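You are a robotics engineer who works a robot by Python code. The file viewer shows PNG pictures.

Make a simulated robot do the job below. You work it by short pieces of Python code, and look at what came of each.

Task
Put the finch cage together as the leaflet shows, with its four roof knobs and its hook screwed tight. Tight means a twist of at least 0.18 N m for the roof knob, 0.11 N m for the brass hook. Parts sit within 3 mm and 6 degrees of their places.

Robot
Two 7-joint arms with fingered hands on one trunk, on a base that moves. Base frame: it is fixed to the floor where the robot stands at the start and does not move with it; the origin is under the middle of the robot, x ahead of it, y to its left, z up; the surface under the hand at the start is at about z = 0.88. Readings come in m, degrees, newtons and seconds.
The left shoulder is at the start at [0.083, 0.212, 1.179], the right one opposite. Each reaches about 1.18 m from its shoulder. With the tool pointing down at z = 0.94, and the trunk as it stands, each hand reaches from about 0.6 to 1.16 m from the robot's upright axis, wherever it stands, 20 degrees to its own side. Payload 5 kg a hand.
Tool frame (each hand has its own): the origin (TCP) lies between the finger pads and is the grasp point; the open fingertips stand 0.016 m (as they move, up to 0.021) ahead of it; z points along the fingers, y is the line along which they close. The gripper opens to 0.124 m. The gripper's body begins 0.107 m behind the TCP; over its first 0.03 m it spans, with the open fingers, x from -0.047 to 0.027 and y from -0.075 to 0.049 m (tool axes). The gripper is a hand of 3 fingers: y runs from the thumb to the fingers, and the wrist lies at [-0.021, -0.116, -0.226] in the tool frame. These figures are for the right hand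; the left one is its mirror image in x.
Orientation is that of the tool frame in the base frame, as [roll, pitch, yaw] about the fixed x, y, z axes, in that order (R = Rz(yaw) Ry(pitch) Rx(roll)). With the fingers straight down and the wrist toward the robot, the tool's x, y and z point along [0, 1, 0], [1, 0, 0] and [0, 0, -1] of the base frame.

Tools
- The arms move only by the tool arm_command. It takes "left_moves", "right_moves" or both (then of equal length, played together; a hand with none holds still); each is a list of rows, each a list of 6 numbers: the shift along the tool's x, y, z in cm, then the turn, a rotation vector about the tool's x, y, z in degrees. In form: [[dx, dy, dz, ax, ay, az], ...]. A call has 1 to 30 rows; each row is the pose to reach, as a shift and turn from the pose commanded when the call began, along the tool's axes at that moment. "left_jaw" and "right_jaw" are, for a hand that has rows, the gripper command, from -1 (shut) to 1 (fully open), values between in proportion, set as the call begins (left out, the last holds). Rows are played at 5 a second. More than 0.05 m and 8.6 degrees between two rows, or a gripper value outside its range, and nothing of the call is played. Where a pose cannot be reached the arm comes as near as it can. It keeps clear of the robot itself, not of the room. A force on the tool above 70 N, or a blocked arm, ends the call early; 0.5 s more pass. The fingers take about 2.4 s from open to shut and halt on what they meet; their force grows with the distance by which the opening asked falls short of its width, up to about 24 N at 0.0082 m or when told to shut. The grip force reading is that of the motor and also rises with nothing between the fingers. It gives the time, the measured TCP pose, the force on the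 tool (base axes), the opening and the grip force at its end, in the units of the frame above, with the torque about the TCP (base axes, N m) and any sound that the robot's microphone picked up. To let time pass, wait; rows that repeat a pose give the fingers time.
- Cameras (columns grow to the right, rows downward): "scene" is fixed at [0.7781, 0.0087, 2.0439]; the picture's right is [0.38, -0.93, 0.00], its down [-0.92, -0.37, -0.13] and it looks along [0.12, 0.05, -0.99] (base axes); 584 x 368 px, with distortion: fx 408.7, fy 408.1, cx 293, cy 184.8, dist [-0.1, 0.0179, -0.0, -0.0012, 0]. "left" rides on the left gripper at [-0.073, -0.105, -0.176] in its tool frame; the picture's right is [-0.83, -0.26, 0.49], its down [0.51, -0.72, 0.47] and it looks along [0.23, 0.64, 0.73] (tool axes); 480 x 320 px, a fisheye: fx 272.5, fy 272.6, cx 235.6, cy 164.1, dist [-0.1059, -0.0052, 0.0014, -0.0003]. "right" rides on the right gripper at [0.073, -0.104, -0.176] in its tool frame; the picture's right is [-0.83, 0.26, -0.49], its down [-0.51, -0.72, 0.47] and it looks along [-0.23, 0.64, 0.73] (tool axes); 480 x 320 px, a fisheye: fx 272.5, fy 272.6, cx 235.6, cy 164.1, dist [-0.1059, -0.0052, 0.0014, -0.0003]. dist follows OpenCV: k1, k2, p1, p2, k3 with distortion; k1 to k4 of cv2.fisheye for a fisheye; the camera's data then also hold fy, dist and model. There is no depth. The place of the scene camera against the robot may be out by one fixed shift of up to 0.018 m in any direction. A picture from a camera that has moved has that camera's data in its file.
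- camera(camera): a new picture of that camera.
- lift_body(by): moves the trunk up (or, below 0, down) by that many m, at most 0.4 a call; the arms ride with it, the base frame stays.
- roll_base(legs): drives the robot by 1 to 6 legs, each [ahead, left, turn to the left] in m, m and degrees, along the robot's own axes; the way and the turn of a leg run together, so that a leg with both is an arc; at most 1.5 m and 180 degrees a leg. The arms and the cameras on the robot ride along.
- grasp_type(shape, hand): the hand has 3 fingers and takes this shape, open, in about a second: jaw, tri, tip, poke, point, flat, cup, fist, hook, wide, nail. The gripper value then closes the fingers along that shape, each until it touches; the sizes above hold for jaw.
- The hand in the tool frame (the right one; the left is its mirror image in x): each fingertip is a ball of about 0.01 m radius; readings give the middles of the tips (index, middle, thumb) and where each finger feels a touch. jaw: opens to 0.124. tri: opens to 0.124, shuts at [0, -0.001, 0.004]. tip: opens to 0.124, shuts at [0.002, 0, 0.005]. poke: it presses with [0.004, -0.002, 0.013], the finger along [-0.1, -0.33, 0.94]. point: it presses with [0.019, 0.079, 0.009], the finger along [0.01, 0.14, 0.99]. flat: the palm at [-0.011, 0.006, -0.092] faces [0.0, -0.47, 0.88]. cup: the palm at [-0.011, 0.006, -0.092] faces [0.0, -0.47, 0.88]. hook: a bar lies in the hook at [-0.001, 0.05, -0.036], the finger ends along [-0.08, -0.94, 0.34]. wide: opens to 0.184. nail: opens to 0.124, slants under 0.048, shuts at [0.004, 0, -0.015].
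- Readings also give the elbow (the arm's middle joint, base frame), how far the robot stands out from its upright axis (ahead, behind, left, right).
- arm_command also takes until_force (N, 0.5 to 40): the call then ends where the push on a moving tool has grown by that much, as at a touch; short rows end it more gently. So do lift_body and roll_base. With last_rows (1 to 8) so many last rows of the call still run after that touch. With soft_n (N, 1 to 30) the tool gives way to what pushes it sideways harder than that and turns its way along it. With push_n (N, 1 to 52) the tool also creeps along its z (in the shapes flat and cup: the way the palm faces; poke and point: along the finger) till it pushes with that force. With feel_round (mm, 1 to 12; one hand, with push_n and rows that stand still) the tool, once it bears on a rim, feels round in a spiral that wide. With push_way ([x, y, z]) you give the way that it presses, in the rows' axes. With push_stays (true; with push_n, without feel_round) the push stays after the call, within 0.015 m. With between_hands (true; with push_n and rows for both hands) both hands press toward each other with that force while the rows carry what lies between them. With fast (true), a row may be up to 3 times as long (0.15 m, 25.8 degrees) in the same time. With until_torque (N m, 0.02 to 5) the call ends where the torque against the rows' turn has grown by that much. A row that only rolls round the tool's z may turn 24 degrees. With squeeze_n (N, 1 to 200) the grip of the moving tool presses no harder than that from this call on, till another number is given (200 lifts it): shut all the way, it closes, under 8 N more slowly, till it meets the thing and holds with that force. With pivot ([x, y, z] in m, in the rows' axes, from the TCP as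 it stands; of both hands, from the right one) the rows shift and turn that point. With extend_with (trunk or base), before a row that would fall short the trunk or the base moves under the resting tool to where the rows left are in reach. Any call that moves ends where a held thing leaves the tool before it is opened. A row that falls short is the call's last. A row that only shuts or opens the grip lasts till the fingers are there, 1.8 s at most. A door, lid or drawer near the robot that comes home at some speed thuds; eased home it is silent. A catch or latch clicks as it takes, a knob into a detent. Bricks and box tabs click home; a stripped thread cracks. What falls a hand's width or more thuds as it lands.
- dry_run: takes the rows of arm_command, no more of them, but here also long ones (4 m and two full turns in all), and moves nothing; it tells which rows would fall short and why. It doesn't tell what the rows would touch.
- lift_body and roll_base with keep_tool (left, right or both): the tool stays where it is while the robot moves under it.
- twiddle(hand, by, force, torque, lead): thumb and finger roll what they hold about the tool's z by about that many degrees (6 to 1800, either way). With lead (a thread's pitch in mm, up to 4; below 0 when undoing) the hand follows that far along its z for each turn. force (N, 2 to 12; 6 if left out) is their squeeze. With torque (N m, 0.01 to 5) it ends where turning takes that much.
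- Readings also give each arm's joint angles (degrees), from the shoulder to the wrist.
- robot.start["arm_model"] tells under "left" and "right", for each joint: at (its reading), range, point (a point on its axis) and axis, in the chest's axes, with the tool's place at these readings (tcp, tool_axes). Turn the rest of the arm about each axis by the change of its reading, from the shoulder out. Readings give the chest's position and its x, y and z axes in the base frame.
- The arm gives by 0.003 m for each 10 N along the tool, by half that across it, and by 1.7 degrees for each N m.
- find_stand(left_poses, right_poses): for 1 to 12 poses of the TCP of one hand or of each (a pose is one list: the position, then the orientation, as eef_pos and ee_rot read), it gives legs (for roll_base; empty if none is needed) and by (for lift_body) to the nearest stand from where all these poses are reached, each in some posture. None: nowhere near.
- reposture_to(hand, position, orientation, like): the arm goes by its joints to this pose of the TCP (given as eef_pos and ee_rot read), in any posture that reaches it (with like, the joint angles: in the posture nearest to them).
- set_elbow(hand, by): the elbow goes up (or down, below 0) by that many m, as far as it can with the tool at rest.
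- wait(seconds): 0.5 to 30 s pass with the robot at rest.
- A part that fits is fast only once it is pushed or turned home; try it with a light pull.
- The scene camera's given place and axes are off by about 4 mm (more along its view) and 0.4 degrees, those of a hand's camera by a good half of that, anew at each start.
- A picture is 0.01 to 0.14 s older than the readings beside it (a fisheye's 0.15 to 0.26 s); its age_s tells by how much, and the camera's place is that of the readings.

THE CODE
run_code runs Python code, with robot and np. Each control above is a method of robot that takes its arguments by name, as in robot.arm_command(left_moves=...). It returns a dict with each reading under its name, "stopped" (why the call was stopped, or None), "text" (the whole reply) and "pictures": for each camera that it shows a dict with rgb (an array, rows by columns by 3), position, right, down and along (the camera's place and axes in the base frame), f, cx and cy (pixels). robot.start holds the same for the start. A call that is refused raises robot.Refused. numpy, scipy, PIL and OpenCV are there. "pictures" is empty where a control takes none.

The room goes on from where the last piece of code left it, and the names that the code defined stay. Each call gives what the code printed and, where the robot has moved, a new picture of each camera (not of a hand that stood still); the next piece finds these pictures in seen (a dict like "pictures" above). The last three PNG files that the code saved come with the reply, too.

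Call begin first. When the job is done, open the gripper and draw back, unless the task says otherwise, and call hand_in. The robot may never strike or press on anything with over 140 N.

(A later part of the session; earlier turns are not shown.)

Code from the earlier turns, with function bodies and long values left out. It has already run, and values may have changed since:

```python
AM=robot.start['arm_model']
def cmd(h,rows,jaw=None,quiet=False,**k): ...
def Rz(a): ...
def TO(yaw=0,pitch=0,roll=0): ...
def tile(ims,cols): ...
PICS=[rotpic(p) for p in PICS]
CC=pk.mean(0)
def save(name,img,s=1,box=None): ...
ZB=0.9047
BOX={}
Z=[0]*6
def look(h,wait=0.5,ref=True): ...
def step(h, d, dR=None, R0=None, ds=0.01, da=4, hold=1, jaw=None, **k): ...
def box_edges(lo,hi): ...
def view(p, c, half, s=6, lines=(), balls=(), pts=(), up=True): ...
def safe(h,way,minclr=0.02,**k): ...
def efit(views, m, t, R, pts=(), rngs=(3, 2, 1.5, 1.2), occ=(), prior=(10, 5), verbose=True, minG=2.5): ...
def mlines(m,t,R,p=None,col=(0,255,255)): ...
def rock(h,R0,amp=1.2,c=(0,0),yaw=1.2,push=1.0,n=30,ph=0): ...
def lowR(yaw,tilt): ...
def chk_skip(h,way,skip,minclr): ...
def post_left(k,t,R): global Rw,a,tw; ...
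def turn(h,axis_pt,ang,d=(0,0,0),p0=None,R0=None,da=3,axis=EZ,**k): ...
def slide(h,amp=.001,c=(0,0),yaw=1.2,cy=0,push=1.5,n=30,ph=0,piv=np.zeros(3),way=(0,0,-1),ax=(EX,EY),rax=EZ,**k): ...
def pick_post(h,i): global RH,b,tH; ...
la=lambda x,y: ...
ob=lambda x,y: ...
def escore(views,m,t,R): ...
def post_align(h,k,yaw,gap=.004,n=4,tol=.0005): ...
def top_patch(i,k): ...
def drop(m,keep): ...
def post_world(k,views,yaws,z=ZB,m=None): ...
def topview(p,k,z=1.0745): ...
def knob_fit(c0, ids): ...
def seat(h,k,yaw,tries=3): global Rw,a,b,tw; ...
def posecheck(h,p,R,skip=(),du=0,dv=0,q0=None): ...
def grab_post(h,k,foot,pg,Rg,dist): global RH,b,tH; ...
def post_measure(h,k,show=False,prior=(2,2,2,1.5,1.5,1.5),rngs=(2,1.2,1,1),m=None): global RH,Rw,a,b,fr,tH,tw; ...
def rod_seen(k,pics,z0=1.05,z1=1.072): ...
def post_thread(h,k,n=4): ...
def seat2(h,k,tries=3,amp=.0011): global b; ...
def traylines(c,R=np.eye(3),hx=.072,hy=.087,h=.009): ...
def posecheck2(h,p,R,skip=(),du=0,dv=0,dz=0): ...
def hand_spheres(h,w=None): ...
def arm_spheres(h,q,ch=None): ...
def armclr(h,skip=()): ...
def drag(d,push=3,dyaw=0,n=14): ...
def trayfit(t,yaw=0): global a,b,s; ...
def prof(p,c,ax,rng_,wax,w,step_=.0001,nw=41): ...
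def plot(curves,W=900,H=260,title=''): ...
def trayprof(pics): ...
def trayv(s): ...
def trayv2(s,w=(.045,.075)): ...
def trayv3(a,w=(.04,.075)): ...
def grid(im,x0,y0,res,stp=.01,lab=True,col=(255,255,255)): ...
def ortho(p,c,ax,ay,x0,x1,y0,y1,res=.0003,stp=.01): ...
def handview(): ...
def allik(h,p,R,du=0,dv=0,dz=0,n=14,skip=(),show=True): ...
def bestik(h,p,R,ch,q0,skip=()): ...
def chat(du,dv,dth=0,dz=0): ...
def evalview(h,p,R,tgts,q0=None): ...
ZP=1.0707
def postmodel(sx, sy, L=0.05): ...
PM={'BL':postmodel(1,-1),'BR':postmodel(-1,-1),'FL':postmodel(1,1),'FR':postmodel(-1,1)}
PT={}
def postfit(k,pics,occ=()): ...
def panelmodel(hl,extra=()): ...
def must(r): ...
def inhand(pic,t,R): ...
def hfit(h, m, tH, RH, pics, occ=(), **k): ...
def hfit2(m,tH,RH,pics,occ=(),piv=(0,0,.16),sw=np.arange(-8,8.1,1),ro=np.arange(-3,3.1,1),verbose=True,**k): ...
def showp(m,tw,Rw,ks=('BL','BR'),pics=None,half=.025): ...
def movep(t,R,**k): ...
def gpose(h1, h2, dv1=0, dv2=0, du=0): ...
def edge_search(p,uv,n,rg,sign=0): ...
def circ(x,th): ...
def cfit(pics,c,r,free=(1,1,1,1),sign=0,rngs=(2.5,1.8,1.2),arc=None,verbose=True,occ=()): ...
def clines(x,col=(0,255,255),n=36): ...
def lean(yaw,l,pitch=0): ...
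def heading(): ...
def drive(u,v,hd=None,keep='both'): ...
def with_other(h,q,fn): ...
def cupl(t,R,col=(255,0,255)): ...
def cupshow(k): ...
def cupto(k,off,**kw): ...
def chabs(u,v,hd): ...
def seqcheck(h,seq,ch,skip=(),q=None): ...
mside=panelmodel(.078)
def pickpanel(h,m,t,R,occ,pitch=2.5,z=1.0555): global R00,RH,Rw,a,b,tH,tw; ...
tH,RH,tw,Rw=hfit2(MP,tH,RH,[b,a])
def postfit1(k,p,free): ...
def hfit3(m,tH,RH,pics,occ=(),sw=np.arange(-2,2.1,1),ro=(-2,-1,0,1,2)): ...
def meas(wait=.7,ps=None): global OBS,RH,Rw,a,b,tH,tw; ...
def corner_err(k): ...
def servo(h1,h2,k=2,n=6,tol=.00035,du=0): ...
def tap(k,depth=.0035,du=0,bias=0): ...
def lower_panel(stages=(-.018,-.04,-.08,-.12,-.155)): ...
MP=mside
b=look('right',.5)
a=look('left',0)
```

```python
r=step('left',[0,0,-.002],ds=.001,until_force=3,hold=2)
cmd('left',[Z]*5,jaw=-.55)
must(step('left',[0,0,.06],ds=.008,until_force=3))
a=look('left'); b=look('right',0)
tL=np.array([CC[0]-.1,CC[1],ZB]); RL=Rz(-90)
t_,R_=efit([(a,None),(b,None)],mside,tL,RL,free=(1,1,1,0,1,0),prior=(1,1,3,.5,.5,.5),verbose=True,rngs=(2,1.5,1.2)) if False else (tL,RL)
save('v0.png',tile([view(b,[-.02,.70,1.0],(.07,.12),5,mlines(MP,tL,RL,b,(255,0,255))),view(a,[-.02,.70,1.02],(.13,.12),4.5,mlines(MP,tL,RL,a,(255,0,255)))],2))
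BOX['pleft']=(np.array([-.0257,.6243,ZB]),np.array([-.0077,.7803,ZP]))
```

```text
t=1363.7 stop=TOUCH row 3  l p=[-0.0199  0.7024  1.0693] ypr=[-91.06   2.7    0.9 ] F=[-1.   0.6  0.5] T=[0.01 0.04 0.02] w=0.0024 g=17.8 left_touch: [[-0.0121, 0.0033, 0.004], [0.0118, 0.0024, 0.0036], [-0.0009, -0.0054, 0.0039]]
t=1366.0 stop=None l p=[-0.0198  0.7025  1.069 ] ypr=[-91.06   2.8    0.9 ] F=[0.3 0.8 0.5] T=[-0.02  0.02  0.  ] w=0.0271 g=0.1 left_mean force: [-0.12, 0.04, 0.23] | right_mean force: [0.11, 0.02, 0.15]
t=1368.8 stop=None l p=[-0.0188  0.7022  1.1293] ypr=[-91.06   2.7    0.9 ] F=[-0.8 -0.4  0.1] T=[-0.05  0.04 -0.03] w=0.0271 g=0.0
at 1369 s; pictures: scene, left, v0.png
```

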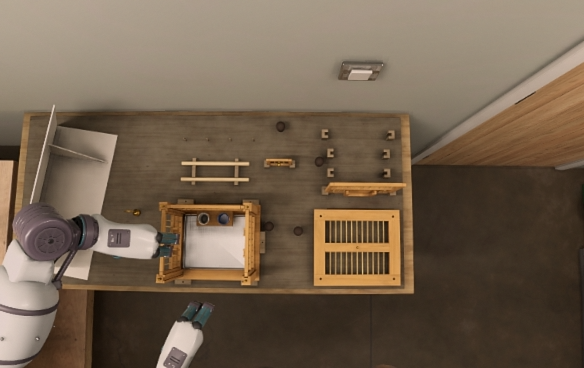

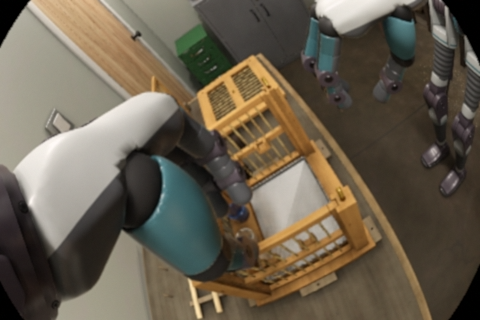

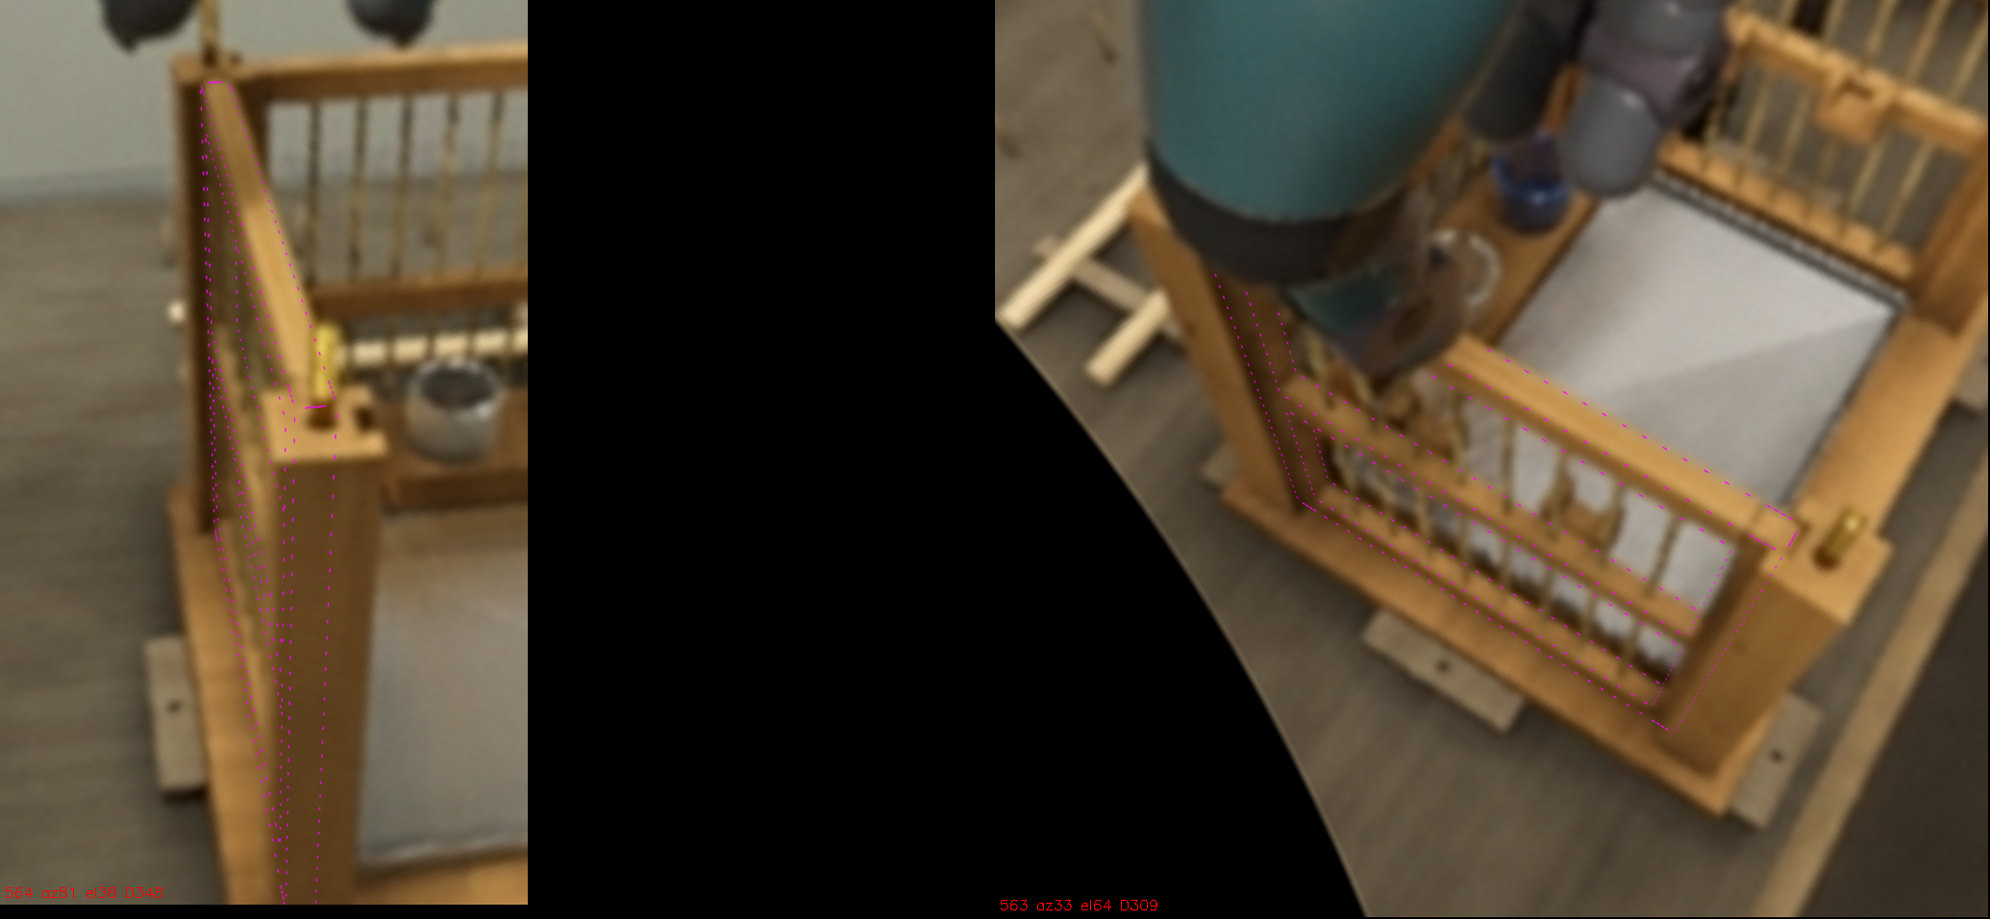

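```python
save('v0.png',tile([view(PICS[i],[.168,.702,1.0],(.06,.045),10) for i in (559,561,563,564)],2))
save('v1.png',tile([view(PICS[i],[-.012,.702,1.0],(.06,.045),10) for i in (561,563,564)],2))
```

```text
at 1369 s; pictures: v0.png, v1.png
```

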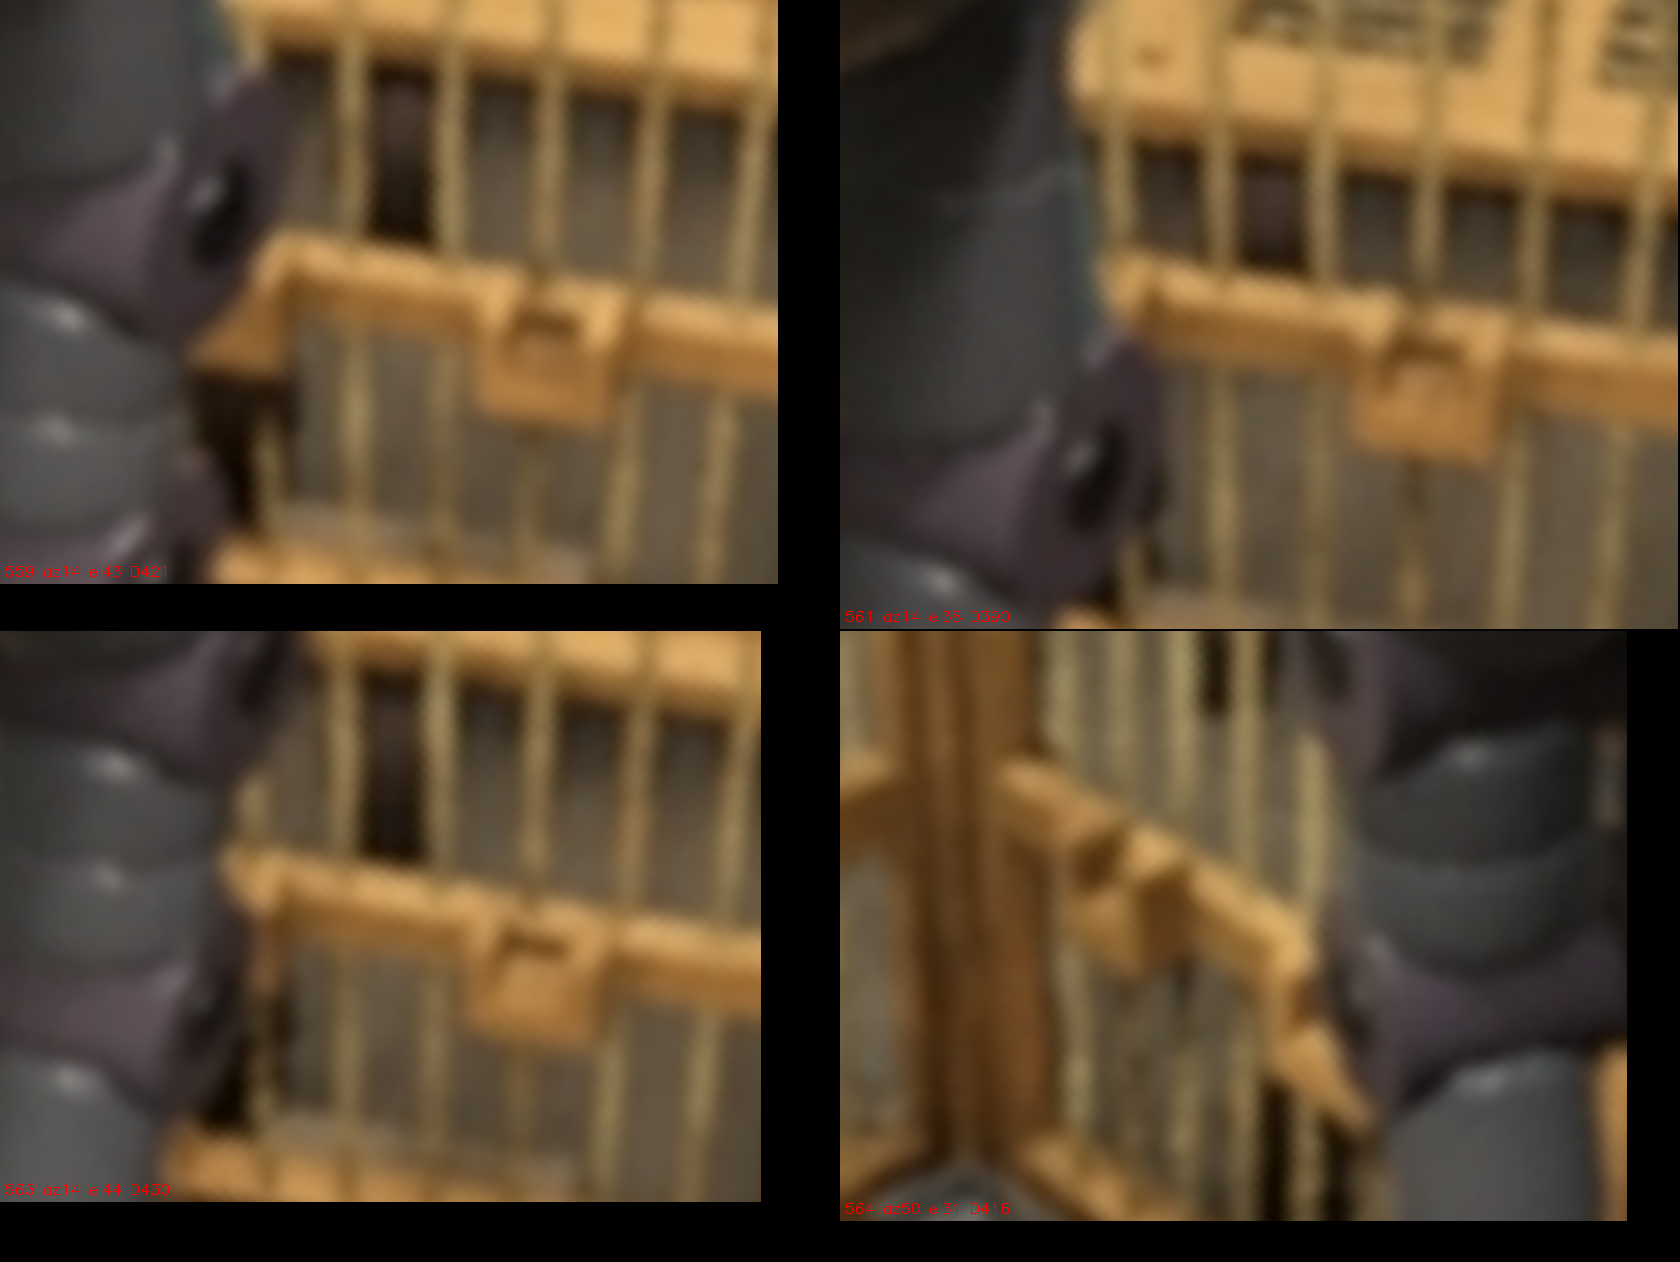

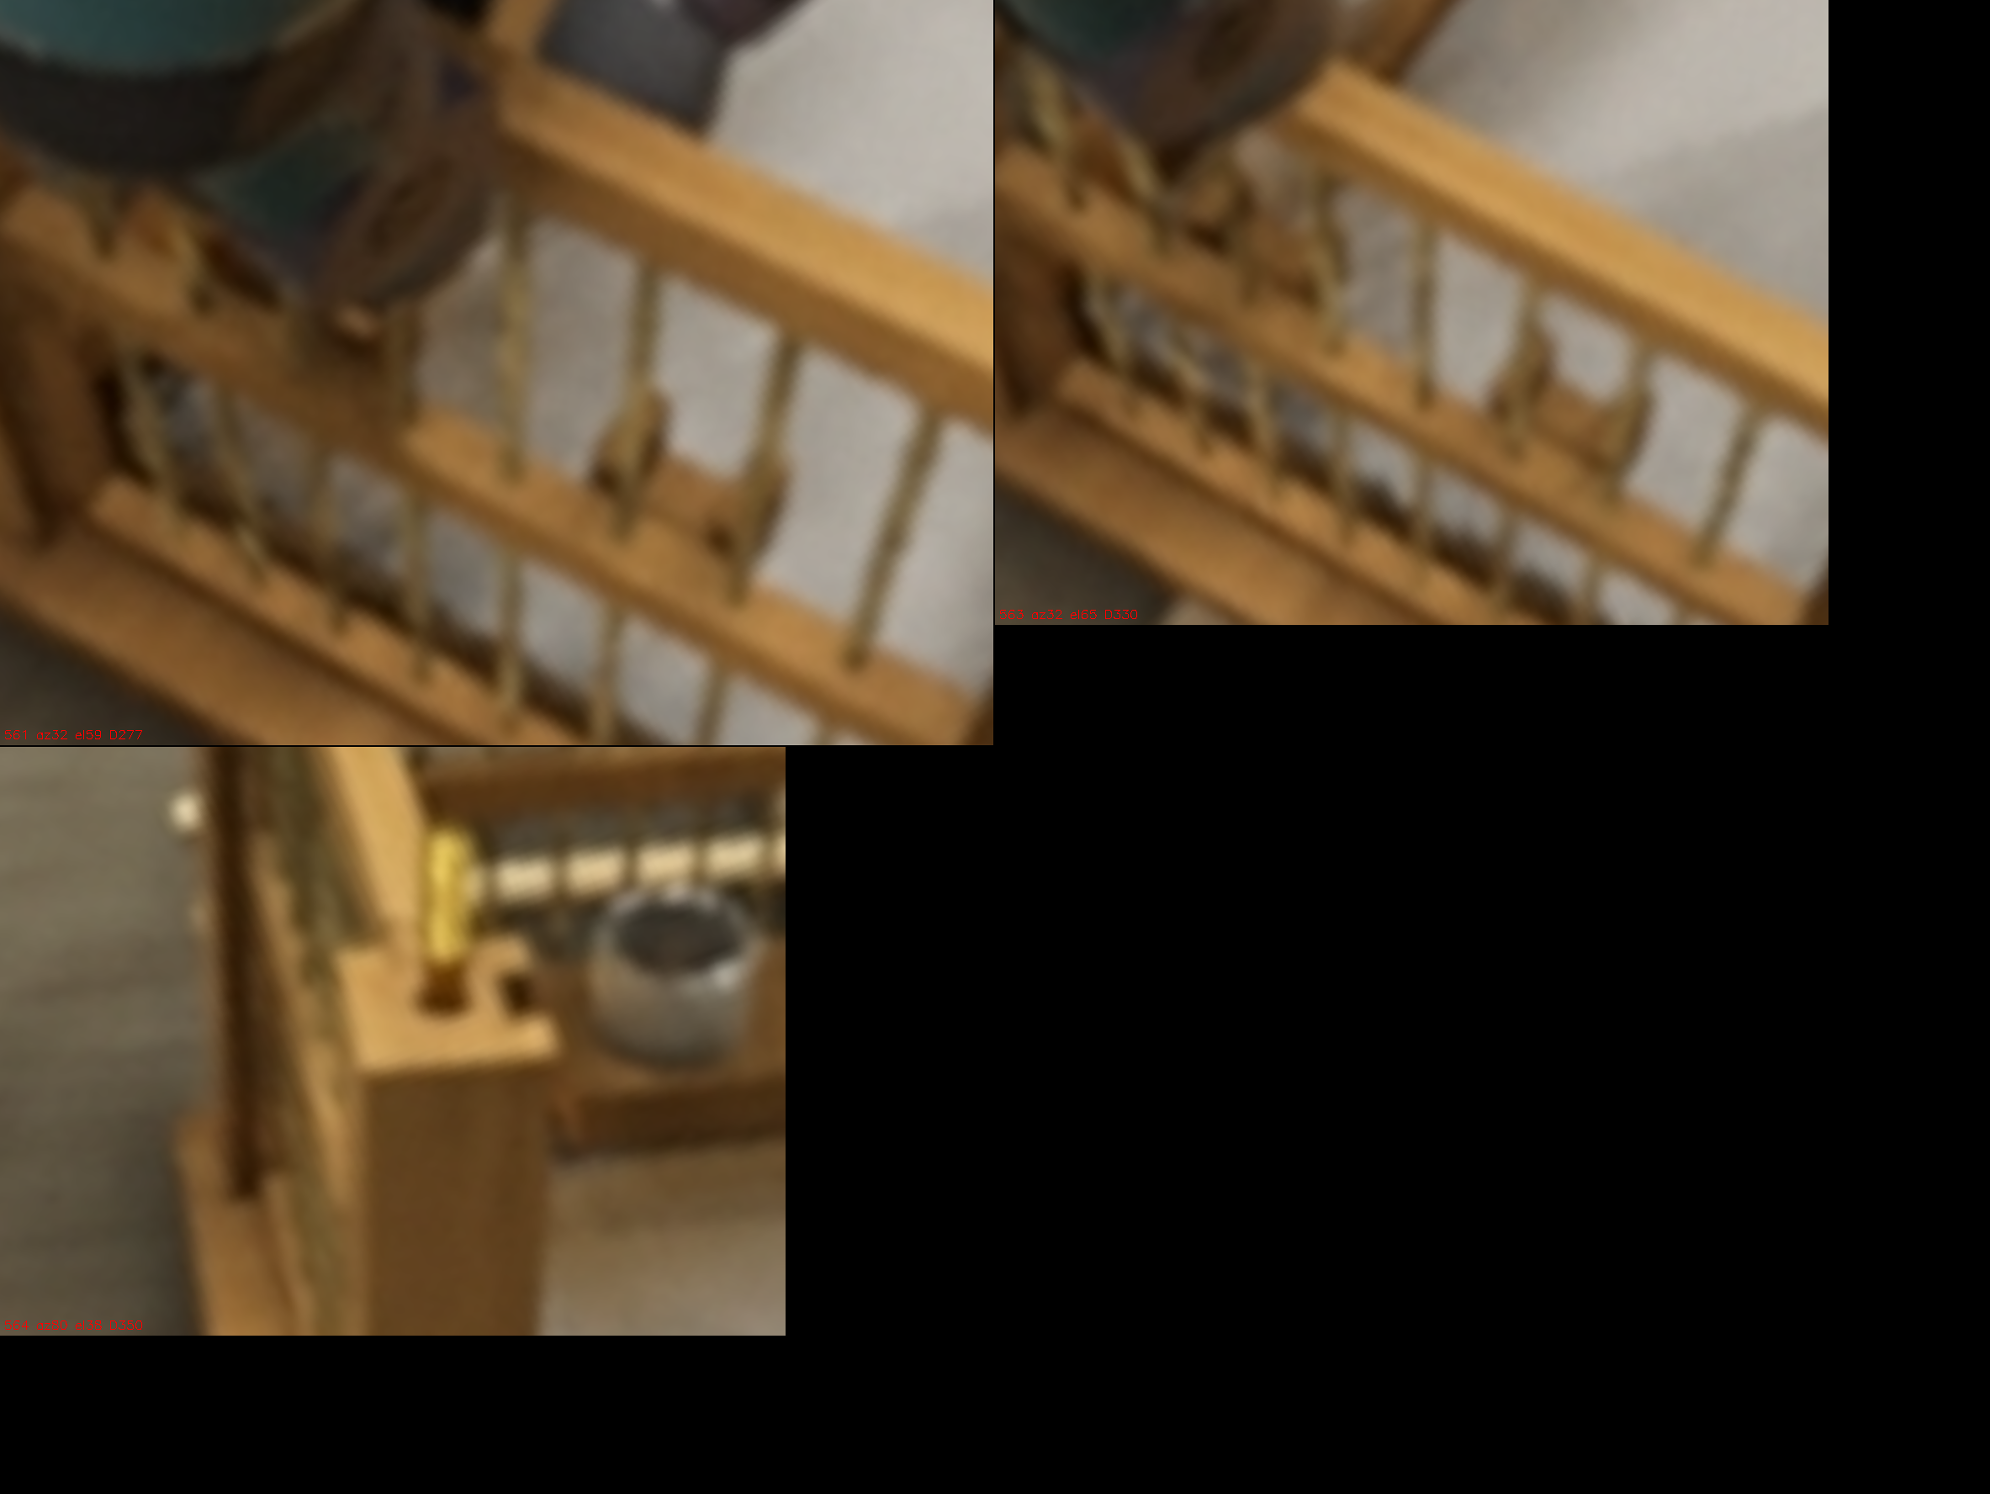

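```python
print(hand_spheres('left')); print(AM['left']['range'])
for pitch in (-10,-20,-28):
    posecheck2('left',(.0675,.874,.9195),TO(0,pitch),skip=('perch',))
for pitch in (20,30,38):
    posecheck2('left',(.078,.7288,1.0),TO(0,pitch),skip=())
    posecheck2('left',(.078,.6758,1.0),TO(0,pitch),skip=())
FK=[(-.012,.6758,.998),(-.012,.7288,.998),(.168,.6758,.998),(.168,.7288,.998)]
evalview('left',(.078,.66,1.03),TO(0,25),FK); evalview('left',(.078,.68,1.05),TO(25,15),FK);evalview('left',(.078,.70,1.05),TO(-35,10),FK)
evalview('right',(.10,.66,1.04),TO(-25,15),FK); evalview('right',(.25,.70,1.08),TO(80,0),FK)
```

```text
(array([[-0.0121,  0.0226,  0.0048],
       [ 0.012 ,  0.0224,  0.0044],
       [ 0.0002, -0.0249,  0.0037],
       [-0.    ,  0.0381, -0.035 ],
       [-0.    , -0.0315, -0.04  ],
       [ 0.003 ,  0.03  , -0.08  ],
       [ 0.004 ,  0.    , -0.11  ],
       [ 0.01  , -0.04  , -0.14  ],
       [-0.    , -0.05  , -0.09  ],
       [ 0.021 , -0.075 , -0.17  ],
       [ 0.021 , -0.116 , -0.226 ],
       [-0.076 , -0.112 , -0.185 ]]), array([0.011, 0.011, 0.011, 0.024, 0.018, 0.034, 0.036, 0.036, 0.028, 0.038, 0.058, 0.022]))
[[-66.0, 170.0], [-23.0, 147.0], [-147.0, 147.0], [2.0, 144.0], [-164.0, 164.0], [-115.0, 115.0], [-172.0, 172.0]]
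left [0.068 0.874 0.92 ] [ -0. -10.   0.] 0 0 [ 78.  28. -77.  55.  60. -59.  32.] e0 clr 0.010@9 [  94.   27. -113.   55.   84.  -45.   38.] e0 clr 0.010@9
left [0.068 0.874 0.92 ] [ -0. -20.   0.] 0 0 [ 81.  21. -77.  39.  68. -66.  21.] e0 clr 0.022@3 [  92.   20. -110.   39.   96.  -55.   23.] e0 clr 0.022@3
left [0.068 0.874 0.92 ] [ -0. -28.   0.] 0 0 [ 85.   7. -75.   9.  74. -69.   4.] e1 clr 0.016@3 [  87.    7. -106.    9.  105.  -67.    4.] e1 clr 0.016@3
left [0.078 0.729 1.   ] [-0. 20.  0.] 0 0 [ 69.  52. -77. 108.  16. -59.  74.] e0 clr 0.007@3 [ 100.   49. -118.  108.   16.  -53.   99.] e0 clr 0.007@3
left [0.078 0.676 1.   ] [-0. 20.  0.] 0 0 [ 67.  56. -78. 115.  13. -63.  78.] e0 clr 0.050@5 [ 101.   52. -120.  115.   13.  -58.  102.] e0 clr 0.050@5
left [0.078 0.729 1.   ] [-0. 30.  0.] 0 0 [ 64.  53. -76. 110.  -1. -58.  82.] e0 clr 0.015@3 [  96.   50. -117.  110.   -1.  -58.  108.] e0 clr 0.015@3
left [0.078 0.676 1.   ] [-0. 30.  0.] 0 0 [ 62.  56. -77. 117.  -3. -62.  85.] e0 clr 0.049@6 [  97.   53. -120.  117.   -3.  -63.  109.] e0 clr 0.049@6
left [0.078 0.729 1.   ] [-0. 38.  0.] 0 0 [ 59.  53. -74. 110. -14. -57.  89.] e0 clr 0.022@3 [  92.   51. -117.  110.  -13.  -62.  114.] e0 clr 0.022@3
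left [0.078 0.676 1.   ] [-0. 38.  0.] 0 0 [ 58.  56. -76. 117. -16. -61.  91.] e0 clr 0.049@6 [  93.   53. -120.  117.  -15.  -67.  115.] e0 clr 0.049@6
left [0.078 0.66  1.03 ] [-0. 25.  0.] [ 53.  55. -61. 121.   7. -66.  71.] e0 clr -0.075@10 px[178. 267.]M az132 el31 d0.287 px[184. 234.]M az125 el27 d0.323 px[340. 182.] az85 el38 d0.236 px[322. 155.] az86 el32 d0.280
left [0.078 0.68  1.05 ] [25. 15. -0.] [ 70.  46. -72. 114.  19. -93.  86.] e0 clr -0.087@16 px[193. 254.]M az156 el39 d0.308 px[206. 215.]M az145 el36 d0.329 px[358. 242.] az112 el62 d0.221 px[358. 189.] az104 el51 d0.249
left [0.078 0.7   1.05 ] [-35.  10.  -0.] [ 79.  58. -79. 103.  66. -41.  17.] e0 clr -0.009@15 px[222. 330.]M az120 el55 d0.254 px[192. 300.] az112 el47 d0.284 px[332. 175.] az50 el51 d0.265 px[291. 163.] az59 el45 d0.294
right [0.1  0.66 1.04] [-25.  15.   0.] [  96.    1. -104.   90.   40.  -98.  115.] e0 clr 0.03@3 px[ 91. 208.] az82 el57 d0.217 px[ 96. 159.] az84 el47 d0.250 px[265. 232.]M az31 el38 d0.293 px[252. 193.]M az41 el35 d0.318
right [0.25 0.7  1.08] [80.  0.  0.] [ 103.   27. -106.   80.  121.  -46.  -42.] e0 clr 0.03@3 px[218.  79.] az169 el35 d0.441 px[246.  93.] az161 el34 d0.452 px[194. 170.] az159 el54 d0.316 px[233. 186.] az145 el50 d0.331
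at 1369 s; pictures: none, as the robot has not moved
```

```python
must(safe('left',[((-.03,.70,1.17),TO(-90,2)),((-.11,.74,1.17),TO(-88,0))],quiet=True))
evalview('right',(.11,.66,1.05),TO(-15,15),FK); evalview('right',(.10,.66,1.04),TO(-25,15),FK)
evalview('right',(.10,.66,1.06),TO(20,20),FK); evalview('right',(.09,.68,1.06),TO(35,12),FK)
a=look('left')
save('v0.png',tile([view(a,[.168,.702,1.0],(.06,.045),12),view(a,[-.012,.702,1.0],(.06,.045),10)],2))
```

```text
right [0.11 0.66 1.05] [-15.  15.   0.] [  98.    6. -105.   95.   37.  -90.  110.] e0 clr 0.026@1 px[ 86. 192.] az95 el54 d0.237 px[100. 151.] az94 el45 d0.272 px[257. 245.]M az40 el41 d0.290 px[250. 206.]M az49 el37 d0.319
right [0.1  0.66 1.04] [-25.  15.   0.] [  96.    1. -104.   90.   40.  -98.  115.] e0 clr 0.03@3 px[ 91. 208.] az82 el57 d0.217 px[ 96. 159.] az84 el47 d0.250 px[265. 232.]M az31 el38 d0.293 px[252. 193.]M az41 el35 d0.318
right [0.1  0.66 1.06] [20. 20. -0.] [ 102.   16. -111.  104.   25.  -59.   96.] e0 clr 0.034@4 px[130. 172.] az117 el41 d0.285 px[159. 157.] az112 el36 d0.323 px[262. 287.] az66 el42 d0.280 px[275. 258.]M az71 el36 d0.319
right [0.09 0.68 1.06] [35. 12.  0.] [ 104.   16. -111.   96.   44.  -41.   71.] e0 clr 0.038@8 px[147. 168.] az129 el47 d0.286 px[183. 158.] az121 el41 d0.317 px[250. 312.] az69 el52 d0.266 px[278. 284.] az74 el44 d0.299
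at 1371 s; pictures: scene, left, v0.png
```

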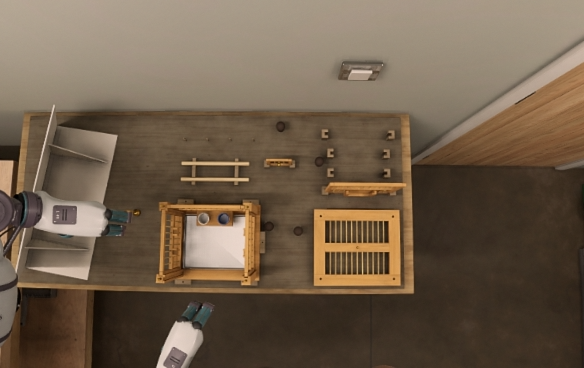

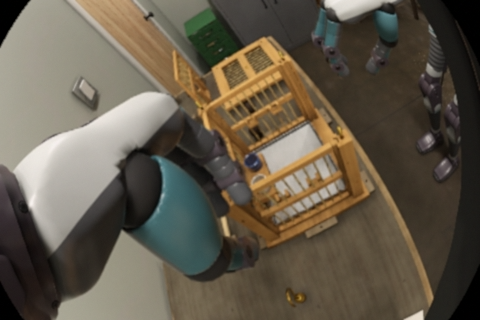

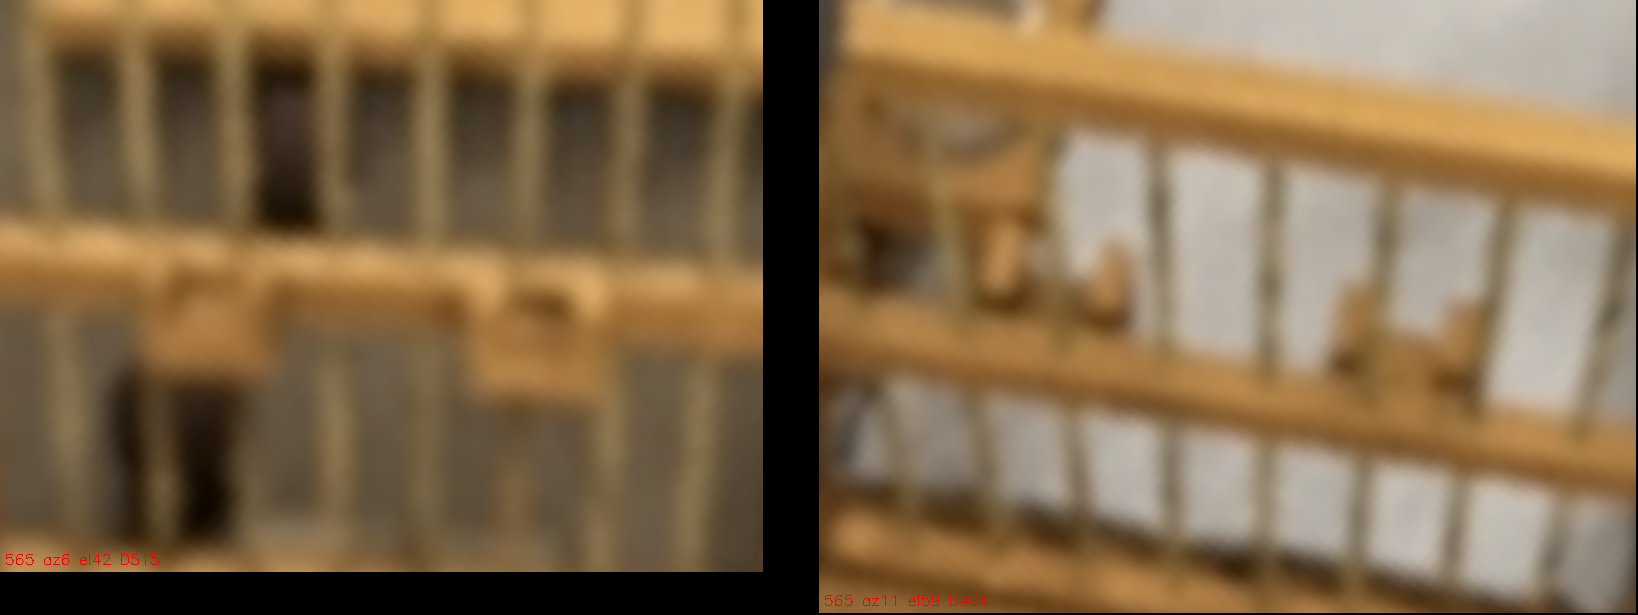

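```python
must(safe('right',[((.10,.60,1.07),TO(-22,16)),((.10,.655,1.045),TO(-22,15))],quiet=True)); f1=look('right')
must(safe('right',[((.09,.67,1.065),TO(10,15)),((.09,.68,1.06),TO(35,12))],quiet=True)); f2=look('right')
print(f1['nlm'],f2['nlm'])
save('v0.png',tile([view(f1,[-.012,.702,.995],(.035,.05),11),view(f2,[-.012,.702,.995],(.05,.045),12),view(f2,[.168,.702,.995],(.04,.05),12)],3))
```

```text
2 3
at 1377 s; pictures: scene, right, v0.png
```

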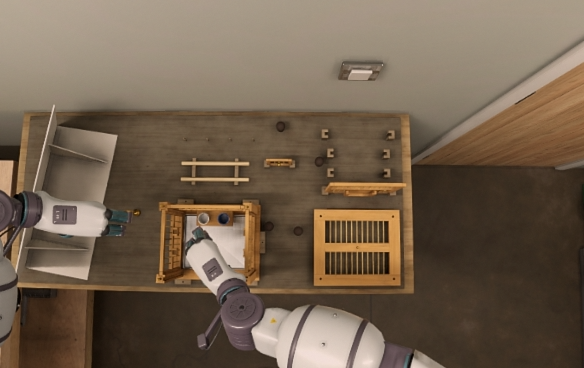

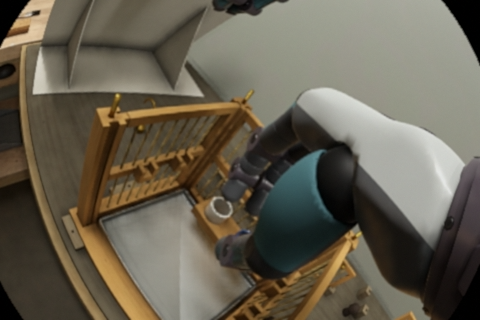

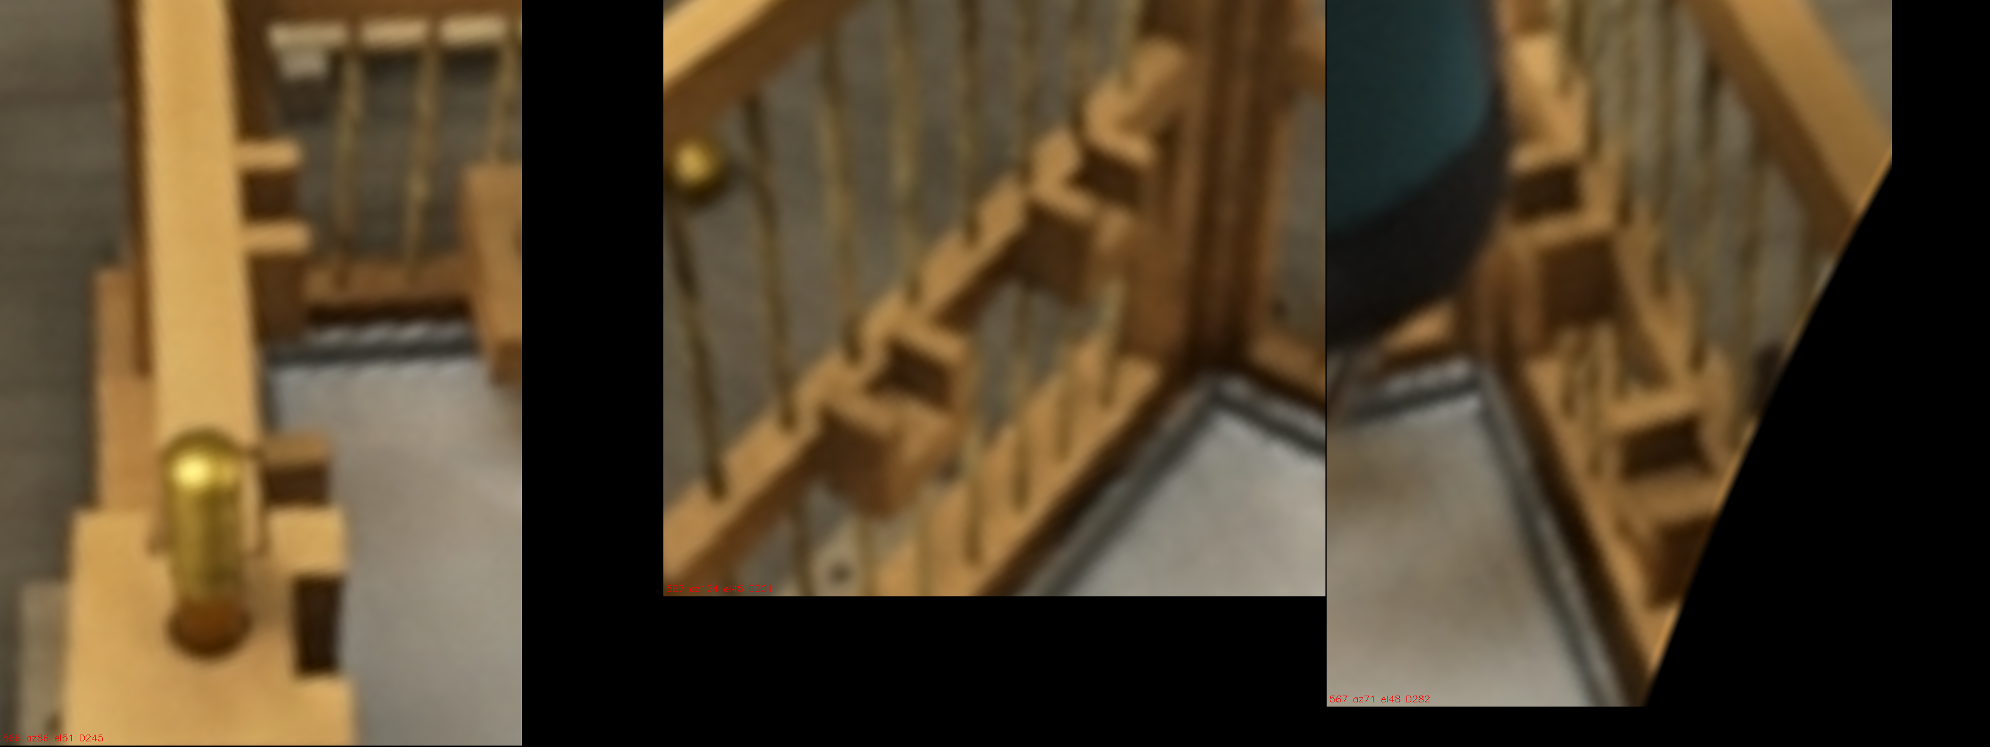

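```python
def forkboxes(xc,sw,th,d,zt,zf,zb):
    B=[]
    for s_ in(-1,1):
        c=s_*xc
        B+=[([c-sw-th,.004,zb],[c-sw,.004+d,zt]),([c+sw,.004,zb],[c+sw+th,.004+d,zt]),([c-sw,.004,zb],[c+sw,.004+d,zf])]
    return B
tR=np.array([CC[0]+.1,CC[1],ZB]); RRt=Rz(90)
par=np.array([.0265,.0058,.0045,.010,.092,.080,.074])
def showf(par):
    B=forkboxes(*par); L=[(RL@a_+tL,RL@b_+tL,(0,255,255)) for lo,hi in B for a_,b_ in box_edges(lo,hi)]; L2=[(RRt@a_+tR,RRt@b_+tR,(0,255,255)) for lo,hi in B for a_,b_ in box_edges(lo,hi)]
    L+=mlines(mside,tL,RL,None,(255,0,255)); L2+=mlines(mside,tR,RRt,None,(255,0,255))
    return tile([view(f1,[-.012,.702,.995],(.03,.04),12,L),view(f2,[-.012,.702,.99],(.045,.04),14,L),view(f2,[.168,.702,.99],(.03,.04),14,L2),view(PICS[565],[-.012,.702,.99],(.045,.025),18,L),view(PICS[565],[.168,.702,.99],(.045,.025),24,L2),view(PICS[564],[.168,.72,.99],(.03,.025),20,L2)],3)
save('v0.png',showf(par))
```

```text
at 1377 s; pictures: v0.png
```

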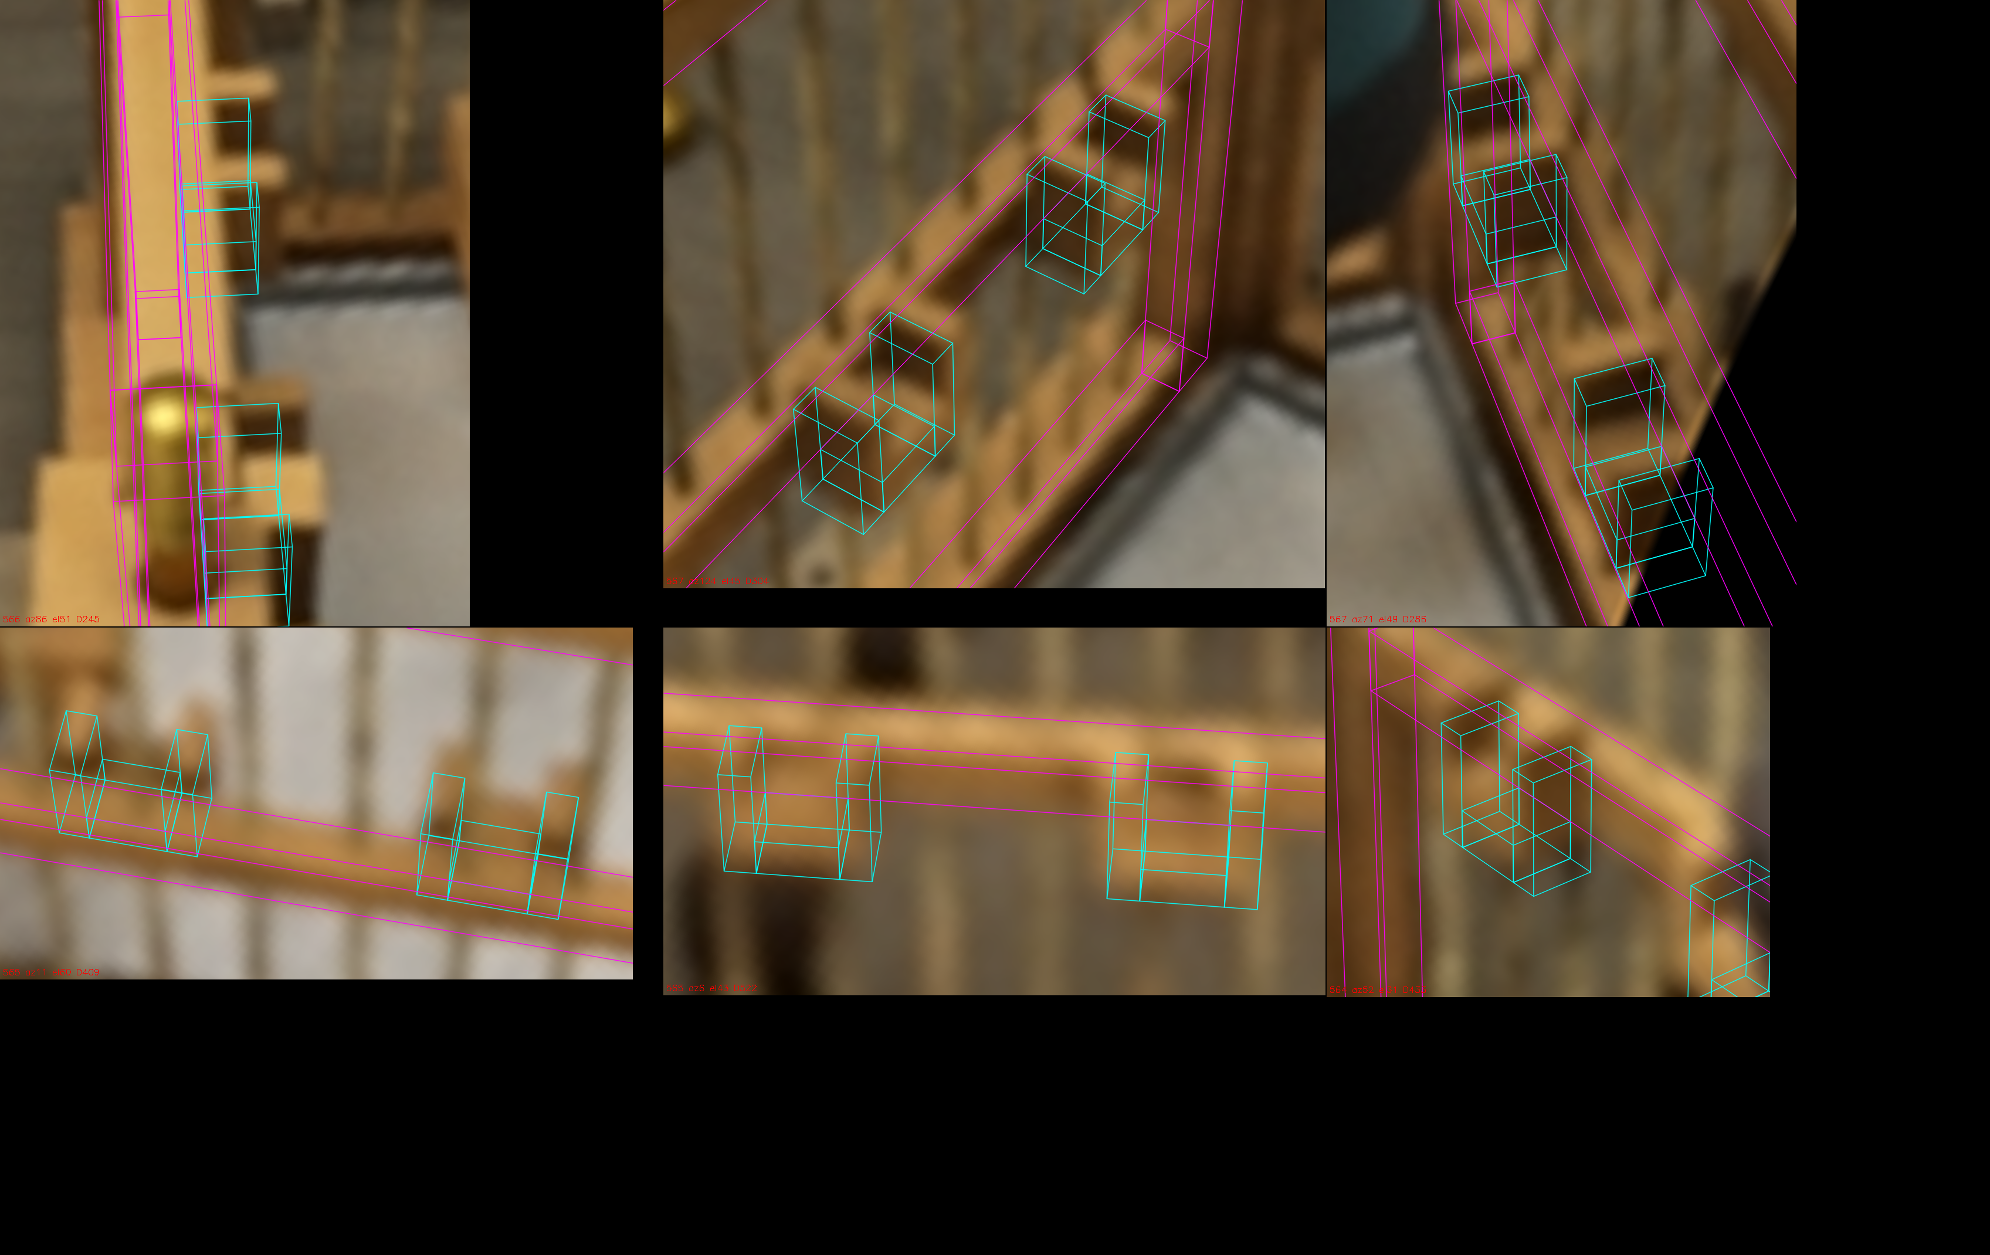

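```python
par=np.array([.026,.0058,.004,.010,.097,.085,.077]); save('v0.png',showf(par))
```

```text
at 1377 s; pictures: v0.png
```

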